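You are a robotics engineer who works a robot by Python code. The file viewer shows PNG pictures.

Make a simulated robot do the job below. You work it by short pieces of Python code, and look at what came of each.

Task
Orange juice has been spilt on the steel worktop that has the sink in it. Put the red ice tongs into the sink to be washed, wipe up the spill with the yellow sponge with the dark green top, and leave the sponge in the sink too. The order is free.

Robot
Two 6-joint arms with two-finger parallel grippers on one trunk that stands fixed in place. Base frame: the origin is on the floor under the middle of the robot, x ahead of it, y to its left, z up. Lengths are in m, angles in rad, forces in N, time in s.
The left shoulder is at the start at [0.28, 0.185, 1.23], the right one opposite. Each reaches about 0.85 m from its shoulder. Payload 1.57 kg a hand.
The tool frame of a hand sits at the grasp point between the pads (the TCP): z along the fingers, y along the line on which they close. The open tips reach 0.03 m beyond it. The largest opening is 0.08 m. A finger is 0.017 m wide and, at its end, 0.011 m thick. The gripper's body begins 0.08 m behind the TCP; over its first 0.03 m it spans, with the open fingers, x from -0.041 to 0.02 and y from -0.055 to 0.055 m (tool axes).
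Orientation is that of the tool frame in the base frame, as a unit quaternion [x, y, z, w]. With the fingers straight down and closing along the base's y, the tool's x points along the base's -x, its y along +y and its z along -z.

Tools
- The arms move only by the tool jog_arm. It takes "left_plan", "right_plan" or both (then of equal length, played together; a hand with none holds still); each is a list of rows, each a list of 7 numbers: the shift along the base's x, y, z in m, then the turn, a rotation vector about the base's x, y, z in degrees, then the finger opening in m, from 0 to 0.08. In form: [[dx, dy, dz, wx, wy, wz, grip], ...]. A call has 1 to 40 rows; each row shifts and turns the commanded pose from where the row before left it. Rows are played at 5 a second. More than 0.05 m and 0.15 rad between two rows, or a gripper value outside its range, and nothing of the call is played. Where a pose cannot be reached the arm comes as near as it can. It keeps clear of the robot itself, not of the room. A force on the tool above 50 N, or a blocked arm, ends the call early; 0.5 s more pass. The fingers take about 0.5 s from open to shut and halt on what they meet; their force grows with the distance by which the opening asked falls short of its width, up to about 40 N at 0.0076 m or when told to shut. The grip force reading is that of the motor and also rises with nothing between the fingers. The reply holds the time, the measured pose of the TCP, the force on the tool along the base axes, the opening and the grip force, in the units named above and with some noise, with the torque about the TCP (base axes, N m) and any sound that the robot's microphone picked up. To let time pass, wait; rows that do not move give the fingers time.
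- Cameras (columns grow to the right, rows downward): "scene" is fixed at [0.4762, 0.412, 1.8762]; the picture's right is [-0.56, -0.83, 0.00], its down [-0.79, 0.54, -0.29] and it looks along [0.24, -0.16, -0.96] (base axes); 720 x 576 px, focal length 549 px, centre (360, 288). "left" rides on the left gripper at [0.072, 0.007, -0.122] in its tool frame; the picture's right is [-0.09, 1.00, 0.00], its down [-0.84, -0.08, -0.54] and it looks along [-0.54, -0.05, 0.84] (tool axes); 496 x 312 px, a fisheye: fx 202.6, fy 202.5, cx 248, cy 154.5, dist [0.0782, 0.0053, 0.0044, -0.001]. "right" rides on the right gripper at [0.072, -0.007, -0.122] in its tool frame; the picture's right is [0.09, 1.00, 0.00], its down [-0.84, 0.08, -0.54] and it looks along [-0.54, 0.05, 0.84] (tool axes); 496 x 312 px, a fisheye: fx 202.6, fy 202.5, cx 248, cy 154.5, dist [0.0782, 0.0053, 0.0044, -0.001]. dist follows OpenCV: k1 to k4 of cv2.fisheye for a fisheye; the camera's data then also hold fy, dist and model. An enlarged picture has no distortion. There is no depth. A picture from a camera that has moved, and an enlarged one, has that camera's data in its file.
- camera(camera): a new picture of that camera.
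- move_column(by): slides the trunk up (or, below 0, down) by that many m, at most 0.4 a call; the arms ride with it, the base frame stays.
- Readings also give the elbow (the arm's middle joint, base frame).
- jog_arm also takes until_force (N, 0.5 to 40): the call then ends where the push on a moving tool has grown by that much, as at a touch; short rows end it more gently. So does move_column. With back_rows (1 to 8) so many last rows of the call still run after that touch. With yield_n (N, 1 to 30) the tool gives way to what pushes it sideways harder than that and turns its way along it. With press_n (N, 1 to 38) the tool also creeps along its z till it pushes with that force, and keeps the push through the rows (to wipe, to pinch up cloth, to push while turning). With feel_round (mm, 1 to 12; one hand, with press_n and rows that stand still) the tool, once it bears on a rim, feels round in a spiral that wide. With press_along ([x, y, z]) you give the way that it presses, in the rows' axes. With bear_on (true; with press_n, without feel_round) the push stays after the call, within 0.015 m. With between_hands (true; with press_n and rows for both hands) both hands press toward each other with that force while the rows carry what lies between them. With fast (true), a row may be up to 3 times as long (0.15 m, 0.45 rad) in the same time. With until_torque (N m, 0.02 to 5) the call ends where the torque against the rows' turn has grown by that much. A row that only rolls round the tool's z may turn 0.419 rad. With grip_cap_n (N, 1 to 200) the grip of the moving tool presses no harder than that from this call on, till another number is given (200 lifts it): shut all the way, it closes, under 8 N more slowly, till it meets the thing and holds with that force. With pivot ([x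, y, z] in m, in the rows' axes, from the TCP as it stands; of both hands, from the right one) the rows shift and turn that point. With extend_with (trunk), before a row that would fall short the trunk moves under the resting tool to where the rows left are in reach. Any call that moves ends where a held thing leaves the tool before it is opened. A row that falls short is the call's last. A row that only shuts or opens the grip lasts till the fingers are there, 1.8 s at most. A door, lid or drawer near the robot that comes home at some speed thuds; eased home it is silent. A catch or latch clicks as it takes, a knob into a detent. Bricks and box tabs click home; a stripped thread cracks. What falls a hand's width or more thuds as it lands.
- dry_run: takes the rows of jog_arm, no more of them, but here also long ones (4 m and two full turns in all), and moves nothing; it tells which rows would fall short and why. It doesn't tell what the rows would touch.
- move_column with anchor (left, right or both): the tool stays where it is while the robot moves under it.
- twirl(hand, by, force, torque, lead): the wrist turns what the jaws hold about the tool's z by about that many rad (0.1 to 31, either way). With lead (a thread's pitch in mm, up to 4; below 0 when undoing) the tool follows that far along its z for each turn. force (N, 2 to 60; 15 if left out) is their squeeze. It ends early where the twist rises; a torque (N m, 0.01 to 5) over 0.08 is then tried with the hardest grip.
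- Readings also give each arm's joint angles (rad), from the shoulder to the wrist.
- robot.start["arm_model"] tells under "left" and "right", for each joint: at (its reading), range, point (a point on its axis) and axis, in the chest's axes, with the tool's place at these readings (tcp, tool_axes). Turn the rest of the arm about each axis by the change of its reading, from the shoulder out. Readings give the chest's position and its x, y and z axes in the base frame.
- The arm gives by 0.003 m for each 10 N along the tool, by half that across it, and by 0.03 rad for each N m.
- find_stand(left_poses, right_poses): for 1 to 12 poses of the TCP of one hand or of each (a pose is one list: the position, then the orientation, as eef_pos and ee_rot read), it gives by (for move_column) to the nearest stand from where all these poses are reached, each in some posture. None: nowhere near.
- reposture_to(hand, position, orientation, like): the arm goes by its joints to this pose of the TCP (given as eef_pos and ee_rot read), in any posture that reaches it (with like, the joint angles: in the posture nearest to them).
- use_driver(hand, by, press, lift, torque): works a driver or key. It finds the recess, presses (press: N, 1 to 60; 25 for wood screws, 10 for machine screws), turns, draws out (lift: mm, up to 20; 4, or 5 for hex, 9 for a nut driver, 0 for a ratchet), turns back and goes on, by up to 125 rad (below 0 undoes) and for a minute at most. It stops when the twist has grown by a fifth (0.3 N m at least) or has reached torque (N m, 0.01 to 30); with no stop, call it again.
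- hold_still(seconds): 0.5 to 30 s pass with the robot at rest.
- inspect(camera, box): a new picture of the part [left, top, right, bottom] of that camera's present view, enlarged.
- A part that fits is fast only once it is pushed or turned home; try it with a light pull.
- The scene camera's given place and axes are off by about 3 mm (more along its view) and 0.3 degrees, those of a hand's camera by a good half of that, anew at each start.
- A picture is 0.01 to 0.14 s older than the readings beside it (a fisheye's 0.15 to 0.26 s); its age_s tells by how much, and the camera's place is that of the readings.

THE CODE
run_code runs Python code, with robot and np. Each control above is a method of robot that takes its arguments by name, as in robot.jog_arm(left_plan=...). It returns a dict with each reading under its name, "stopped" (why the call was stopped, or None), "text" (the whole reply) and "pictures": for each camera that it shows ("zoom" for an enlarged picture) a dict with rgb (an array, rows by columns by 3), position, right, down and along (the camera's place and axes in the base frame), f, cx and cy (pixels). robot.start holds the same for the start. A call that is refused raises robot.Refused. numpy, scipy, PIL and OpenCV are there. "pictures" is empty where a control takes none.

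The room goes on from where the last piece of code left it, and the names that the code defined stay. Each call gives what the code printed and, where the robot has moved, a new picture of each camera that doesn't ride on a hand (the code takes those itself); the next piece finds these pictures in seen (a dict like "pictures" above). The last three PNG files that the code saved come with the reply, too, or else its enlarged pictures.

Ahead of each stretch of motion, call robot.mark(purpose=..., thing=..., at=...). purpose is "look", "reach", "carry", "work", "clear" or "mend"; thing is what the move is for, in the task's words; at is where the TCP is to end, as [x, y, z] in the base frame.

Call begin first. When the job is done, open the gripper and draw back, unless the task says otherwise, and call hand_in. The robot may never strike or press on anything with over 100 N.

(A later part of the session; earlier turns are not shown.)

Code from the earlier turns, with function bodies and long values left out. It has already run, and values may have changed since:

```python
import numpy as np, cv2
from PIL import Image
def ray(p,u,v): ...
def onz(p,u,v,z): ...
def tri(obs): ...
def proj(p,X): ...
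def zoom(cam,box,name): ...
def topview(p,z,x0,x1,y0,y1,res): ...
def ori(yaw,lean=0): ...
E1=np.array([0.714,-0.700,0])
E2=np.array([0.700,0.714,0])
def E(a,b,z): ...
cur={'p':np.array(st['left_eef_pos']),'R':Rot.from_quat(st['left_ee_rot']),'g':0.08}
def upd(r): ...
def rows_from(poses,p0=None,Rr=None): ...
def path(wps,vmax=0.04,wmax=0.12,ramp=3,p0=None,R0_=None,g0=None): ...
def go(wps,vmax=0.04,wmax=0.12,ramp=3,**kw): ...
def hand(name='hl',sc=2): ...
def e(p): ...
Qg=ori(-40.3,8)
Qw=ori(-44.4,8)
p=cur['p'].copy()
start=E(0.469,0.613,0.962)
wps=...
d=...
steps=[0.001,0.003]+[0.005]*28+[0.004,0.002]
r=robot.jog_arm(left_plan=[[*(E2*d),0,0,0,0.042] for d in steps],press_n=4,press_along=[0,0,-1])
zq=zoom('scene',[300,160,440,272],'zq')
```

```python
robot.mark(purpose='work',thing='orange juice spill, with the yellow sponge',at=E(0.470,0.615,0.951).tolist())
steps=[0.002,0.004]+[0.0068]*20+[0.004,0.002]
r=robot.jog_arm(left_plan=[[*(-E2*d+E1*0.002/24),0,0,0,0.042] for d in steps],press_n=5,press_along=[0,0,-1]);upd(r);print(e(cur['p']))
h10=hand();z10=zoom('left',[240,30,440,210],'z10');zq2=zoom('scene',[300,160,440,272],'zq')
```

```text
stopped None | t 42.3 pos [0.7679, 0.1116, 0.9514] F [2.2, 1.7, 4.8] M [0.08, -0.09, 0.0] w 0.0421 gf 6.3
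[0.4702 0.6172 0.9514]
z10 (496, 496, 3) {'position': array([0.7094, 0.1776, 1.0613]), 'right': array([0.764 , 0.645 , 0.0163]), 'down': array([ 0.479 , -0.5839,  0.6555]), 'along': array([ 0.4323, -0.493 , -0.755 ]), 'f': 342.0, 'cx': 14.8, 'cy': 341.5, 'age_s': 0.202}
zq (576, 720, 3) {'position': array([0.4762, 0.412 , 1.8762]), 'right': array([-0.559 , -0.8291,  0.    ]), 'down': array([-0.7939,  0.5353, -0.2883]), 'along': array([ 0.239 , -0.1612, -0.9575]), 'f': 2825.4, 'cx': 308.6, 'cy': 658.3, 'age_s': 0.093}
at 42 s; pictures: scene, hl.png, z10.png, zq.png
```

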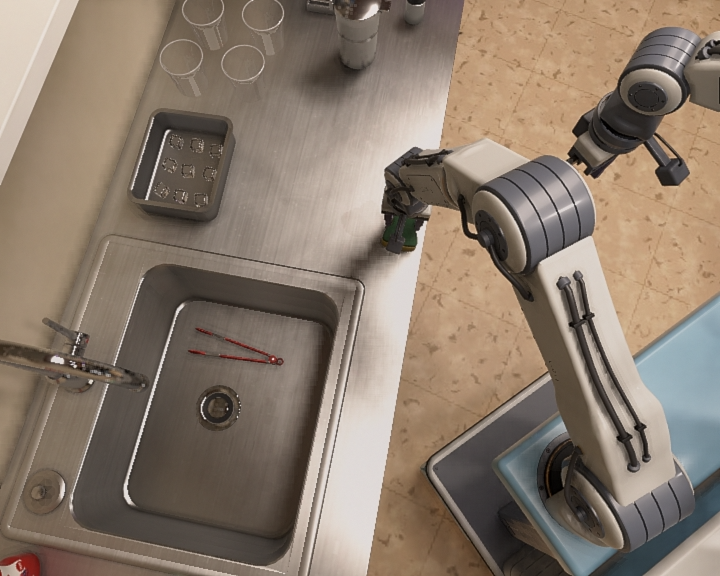

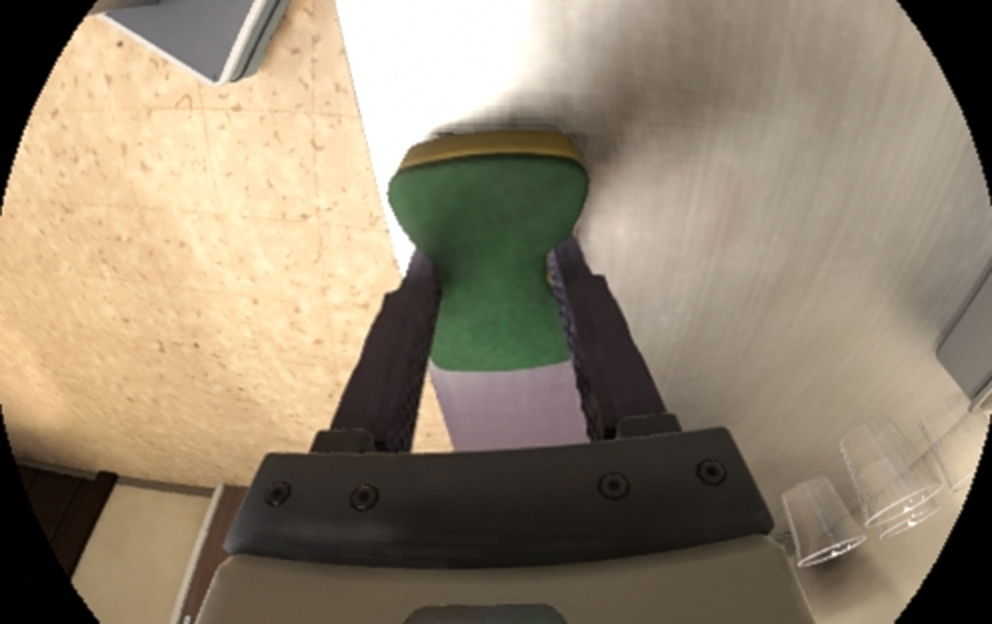

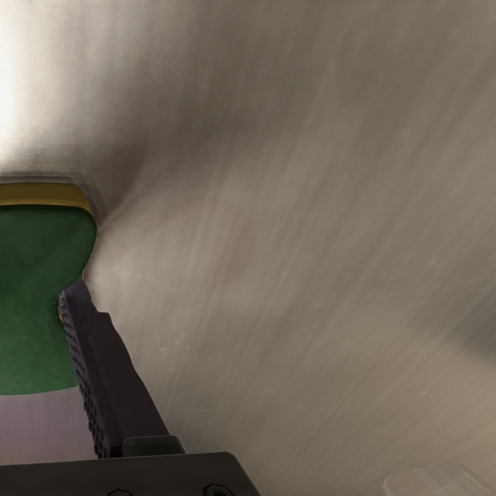

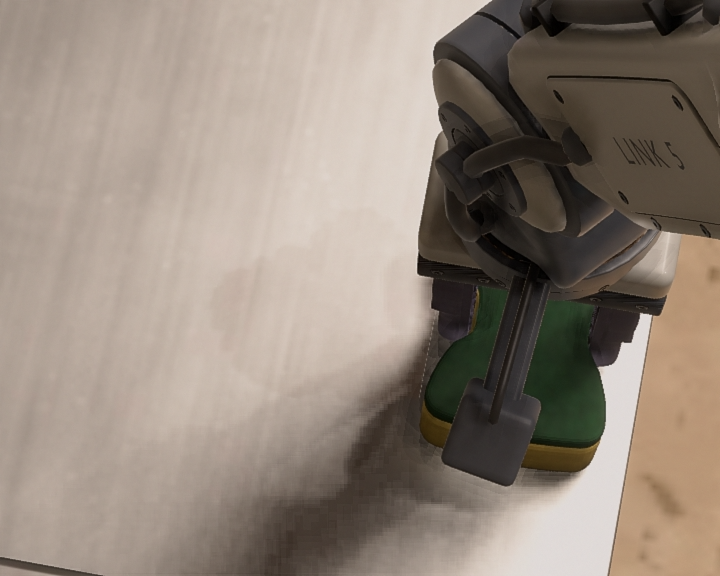

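```python
robot.mark(purpose='work',thing='orange juice spill, with the yellow sponge',at=E(0.470,0.772,0.951).tolist())
steps=[0.002,0.004]+[0.0065]*22+[0.004,0.002]
r=robot.jog_arm(left_plan=[[*(E2*d),0,0,0,0.042] for d in steps],press_n=5,press_along=[0,0,-1]);upd(r);print(e(cur['p']))
z11=zoom('left',[70,40,290,220],'z9');zq3=zoom('scene',[300,160,440,272],'zq')
def enh(p,box,name):
    a=p['rgb'].astype(float)[box[1]:box[3],box[0]:box[2]];a=cv2.GaussianBlur(a,(0,0),2)
    c=(a[...,0]-a[...,2])/a.sum(-1);c=c-np.median(c);return np.clip(128+c*12000,0,255).astype('u1')
Image.fromarray(np.hstack([enh(z,(150,150,480,480),'') for z in (zq,zq2,zq3)])).save('enh.png')
```

```text
stopped None | t 48.0 pos [0.8732, 0.2187, 0.9487] F [-2.0, -2.9, 5.0] M [-0.08, 0.06, -0.01] w 0.0427 gf 6.4
[0.4704 0.7674 0.9487]
z9 (496, 496, 3) {'position': array([0.8152, 0.2881, 1.0603]), 'right': array([0.7653, 0.6436, 0.0065]), 'down': array([ 0.4828, -0.5809,  0.6553]), 'along': array([ 0.4256, -0.4984, -0.7553]), 'f': 342.7, 'cx': 417.6, 'cy': 310.8, 'age_s': 0.194}
zq (576, 720, 3) {'position': array([0.4762, 0.412 , 1.8762]), 'right': array([-0.559 , -0.8291,  0.    ]), 'down': array([-0.7939,  0.5353, -0.2883]), 'along': array([ 0.239 , -0.1612, -0.9575]), 'f': 2825.4, 'cx': 308.6, 'cy': 658.3, 'age_s': 0.085}
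at 48 s; pictures: scene, z9.png, zq.png, enh.png
```

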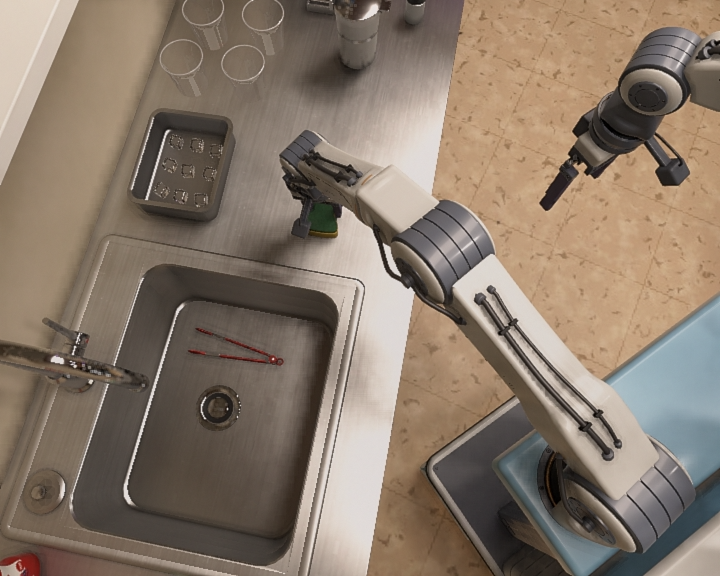

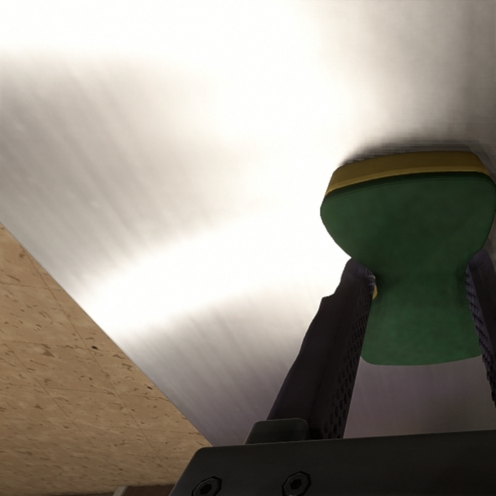

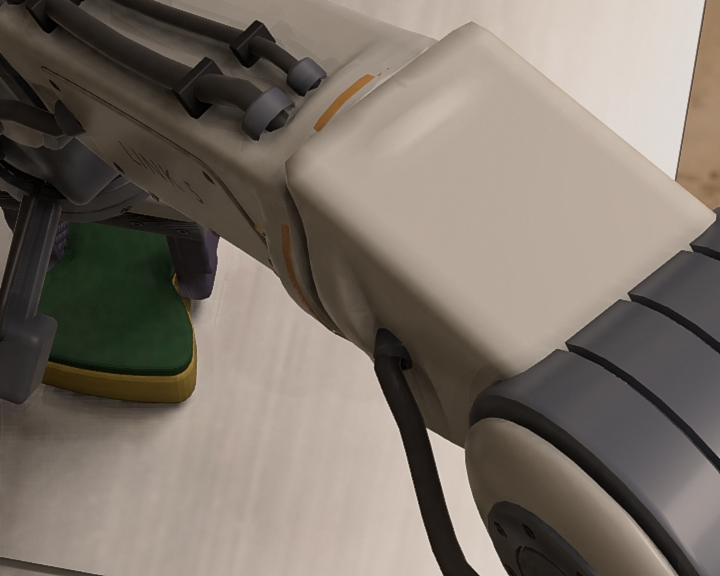

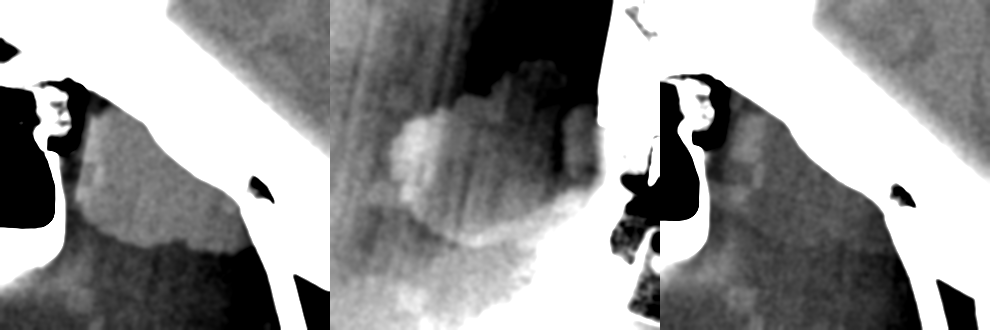

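```python
wps=[(E(0.462,0.769,0.980),Qw,0.042),(E(0.34,0.79,1.005),Qw,0.042),(E(0.215,0.805,0.965),Qw,0.042),(E(0.125,0.812,0.87),Qw,0.042),(E(0.10,0.812,0.803),Qw,0.042)]
ps=path(wps,0.035,0.12)
for q,Q,g in ps:
    M=Q.as_matrix();print(e(q),'cam',e(q+M@[0.102,0,-0.13]),'wrist',e(q-0.225*M[:,2]))
d=robot.dry_run(left_plan=rows_from(ps));print(d['text'])
if 'every row' in d['text']:
    robot.mark(purpose='carry',thing='yellow sponge with the dark green top',at=E(0.10,0.812,0.789).tolist())
    r=go(wps,0.035,0.12)
    h12=hand();zq4=zoom('scene',[300,160,440,272],'zq')
    Image.fromarray(enh(zq4,(0,0,720,576),'')).save('enh.png')
```

```text
[0.4693 0.7676 0.9567] cam [0.35   0.7687 1.071 ] wrist [0.4376 0.7691 1.1795]
[0.4645 0.7684 0.9757] cam [0.3454 0.7685 1.0902] wrist [0.4331 0.7686 1.1985]
[0.4392 0.7729 0.9915] cam [0.3201 0.7729 1.1061] wrist [0.4078 0.7729 1.2143]
[0.406  0.7789 0.9992] cam [0.2869 0.7788 1.1137] wrist [0.3747 0.7789 1.222 ]
[0.3721 0.7847 1.0035] cam [0.253  0.7847 1.118 ] wrist [0.3408 0.7847 1.2263]
[0.338  0.7901 1.005 ] cam [0.2189 0.7901 1.1195] wrist [0.3067 0.7901 1.2278]
[0.304  0.7948 1.0006] cam [0.1849 0.7947 1.1152] wrist [0.2727 0.7947 1.2234]
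[0.2711 0.7988 0.9907] cam [0.1521 0.7988 1.1053] wrist [0.2398 0.7988 1.2135]
[0.2394 0.8024 0.9774] cam [0.1203 0.8023 1.0919] wrist [0.2081 0.8023 1.2002]
[0.2088 0.8054 0.9615] cam [0.0897 0.8054 1.076 ] wrist [0.1775 0.8054 1.1843]
[0.1813 0.808  0.9408] cam [0.0622 0.8079 1.0553] wrist [0.15   0.8079 1.1636]
[0.1571 0.81   0.9161] cam [0.0381 0.8099 1.0306] wrist [0.1258 0.81   1.1389]
[0.1362 0.8114 0.8886] cam [0.0171 0.8113 1.0031] wrist [0.1049 0.8114 1.1114]
[0.1191 0.812  0.8585] cam [0.0001 0.8119 0.973 ] wrist [0.0878 0.8119 1.0813]
[0.1075 0.8121 0.8296] cam [-0.0116  0.812   0.9442] wrist [0.0762 0.8121 1.0524]
[0.1019 0.812  0.8108] cam [-0.0172  0.8119  0.9254] wrist [0.0706 0.8119 1.0337]
[0.1    0.8118 0.803 ] cam [-0.0191  0.8118  0.9175] wrist [0.0687 0.8118 1.0258]
every row is in reach
stopped None | t 51.7 pos [0.6404, 0.5093, 0.8024] F [0.3, 0.2, -0.3] M [0.02, 0.01, -0.01] w 0.0419 gf 5.7
17 rows
zq (576, 720, 3) {'position': array([0.4762, 0.412 , 1.8762]), 'right': array([-0.559 , -0.8291,  0.    ]), 'down': array([-0.7939,  0.5353, -0.2883]), 'along': array([ 0.239 , -0.1612, -0.9575]), 'f': 2825.4, 'cx': 308.6, 'cy': 658.3, 'age_s': 0.041}
at 52 s; pictures: scene, hl.png, zq.png, enh.png
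```

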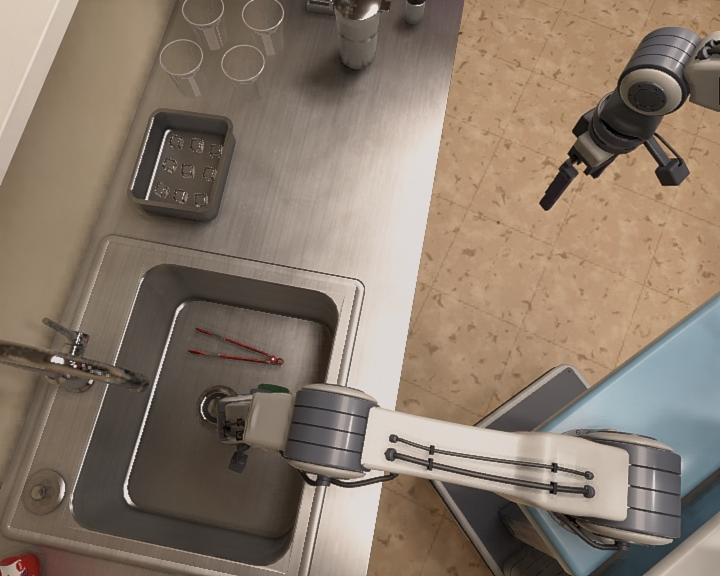

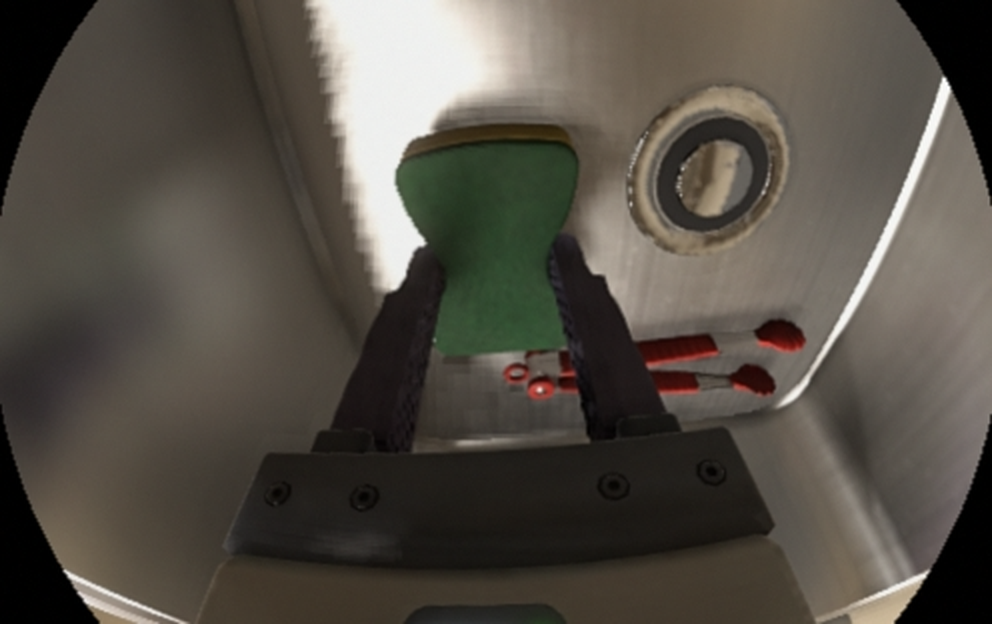

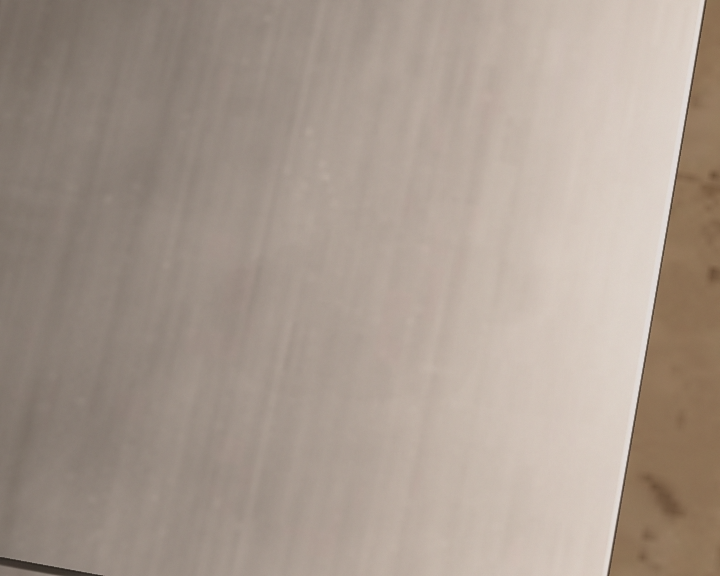

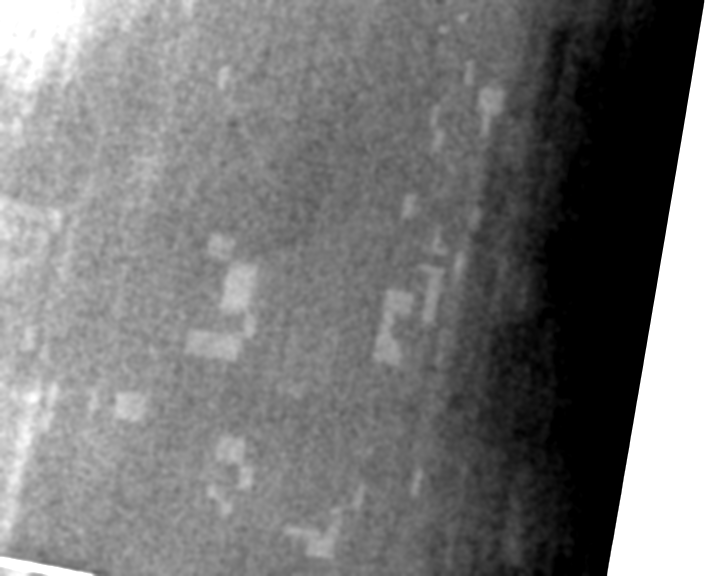

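```python
r=robot.jog_arm(left_plan=[[0,0,-0.0045,0,0,0,0.042]]*4,until_force=2);upd(r)
p=cur['p'].copy()
end=E(0.19,0.72,1.08)
robot.mark(purpose='clear',thing='yellow sponge with the dark green top',at=end.tolist())
r=robot.jog_arm(left_plan=[[0,0,0,0,0,0,g] for g in (0.055,0.068,0.078)]);cur['g']=0.078;upd(r)
wps=[(p+[0,0,0.045],Qw,0.078),(E(0.145,0.808,0.905),Qw,0.078),(E(0.18,0.785,1.0),Qw,0.078),(end,Qw,0.078)]
ps=path(wps,0.04,0.12)
for q,Q,g in ps:
    M=Q.as_matrix();print(e(q),'wrist',e(q-0.225*M[:,2]))
d=robot.dry_run(left_plan=rows_from(ps));print(d['text'])
if 'every row' in d['text'] and cur['r']['left_width']>0.07:
    r=go(wps,0.04,0.12)
h13=hand();zf=zoom('scene',[100,180,440,480],'zf')
```

```text
stopped stopped in row 4 (left hand): the force on the tool changed by as much as was asked; the commanded pose now lies on the row's line, as far along as the tool got | t 53.5 pos [0.6405, 0.5113, 0.7865] F [-0.8, 0.2, 1.4] M [-0.01, 0.01, -0.02] w 0.042 gf 6.3
stopped None | t 54.4 pos [0.6389, 0.5101, 0.7847] F [-0.2, -0.4, 0.0] M [0.01, -0.02, 0.01] w 0.0782 gf 0.1
[0.0988 0.8119 0.7932] wrist [0.069  0.8105 1.0162]
[0.0988 0.8127 0.8139] wrist [0.0679 0.8123 1.0368]
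[0.1032 0.8138 0.8463] wrist [0.0719 0.8138 1.0691]
[0.1245 0.8125 0.8758] wrist [0.0932 0.8125 1.0987]
[0.1452 0.8077 0.9055] wrist [0.1139 0.8077 1.1283]
[0.1583 0.8009 0.9389] wrist [0.127  0.8009 1.1617]
[0.1702 0.7934 0.9727] wrist [0.1389 0.7933 1.1955]
[0.1819 0.7825 1.0056] wrist [0.1506 0.7825 1.2284]
[0.1887 0.7636 1.036 ] wrist [0.1574 0.7636 1.2588]
[0.1903 0.7416 1.0604] wrist [0.1589 0.7415 1.2832]
[0.1901 0.7263 1.0744] wrist [0.1588 0.7263 1.2972]
[0.19   0.7199 1.08  ] wrist [0.1587 0.7198 1.3028]
every row is in reach
stopped None | t 57.3 pos [0.6425, 0.381, 1.0811] F [-0.2, -0.9, -1.5] M [-0.01, -0.02, 0.0] w 0.0782 gf 0.1
12 rows
zf (576, 720, 3) {'position': array([0.4762, 0.412 , 1.8762]), 'right': array([-0.559 , -0.8291,  0.    ]), 'down': array([-0.7939,  0.5353, -0.2883]), 'along': array([ 0.239 , -0.1612, -0.9575]), 'f': 1054.8, 'cx': 532.8, 'cy': 207.4, 'age_s': 0.066}
at 57 s; pictures: scene, hl.png, zf.png
```

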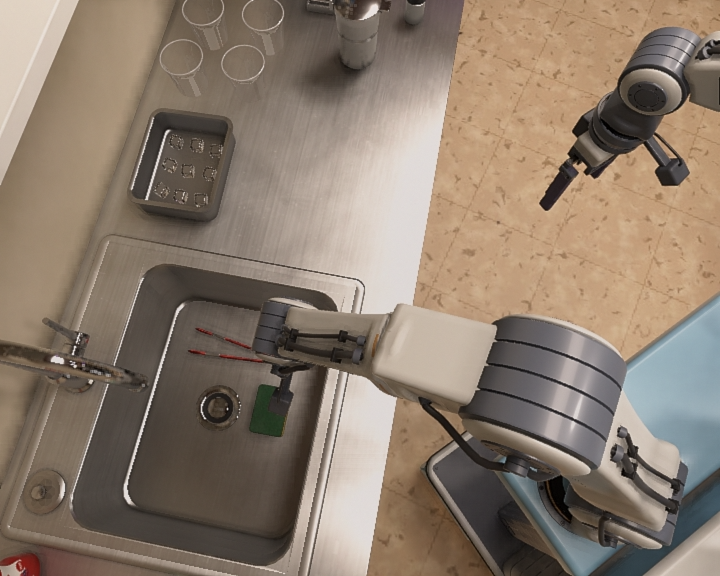

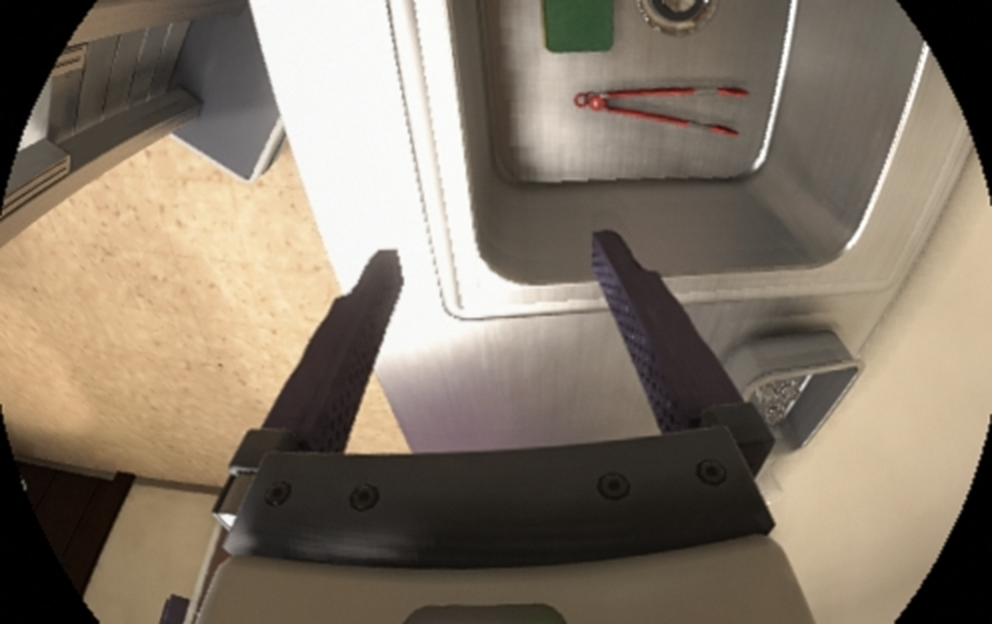

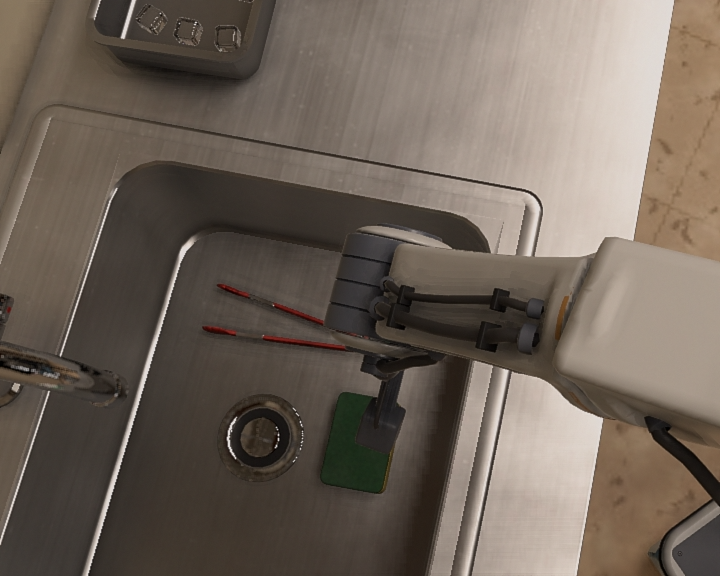

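Request:
hand_in()

```text
Handed in.
```

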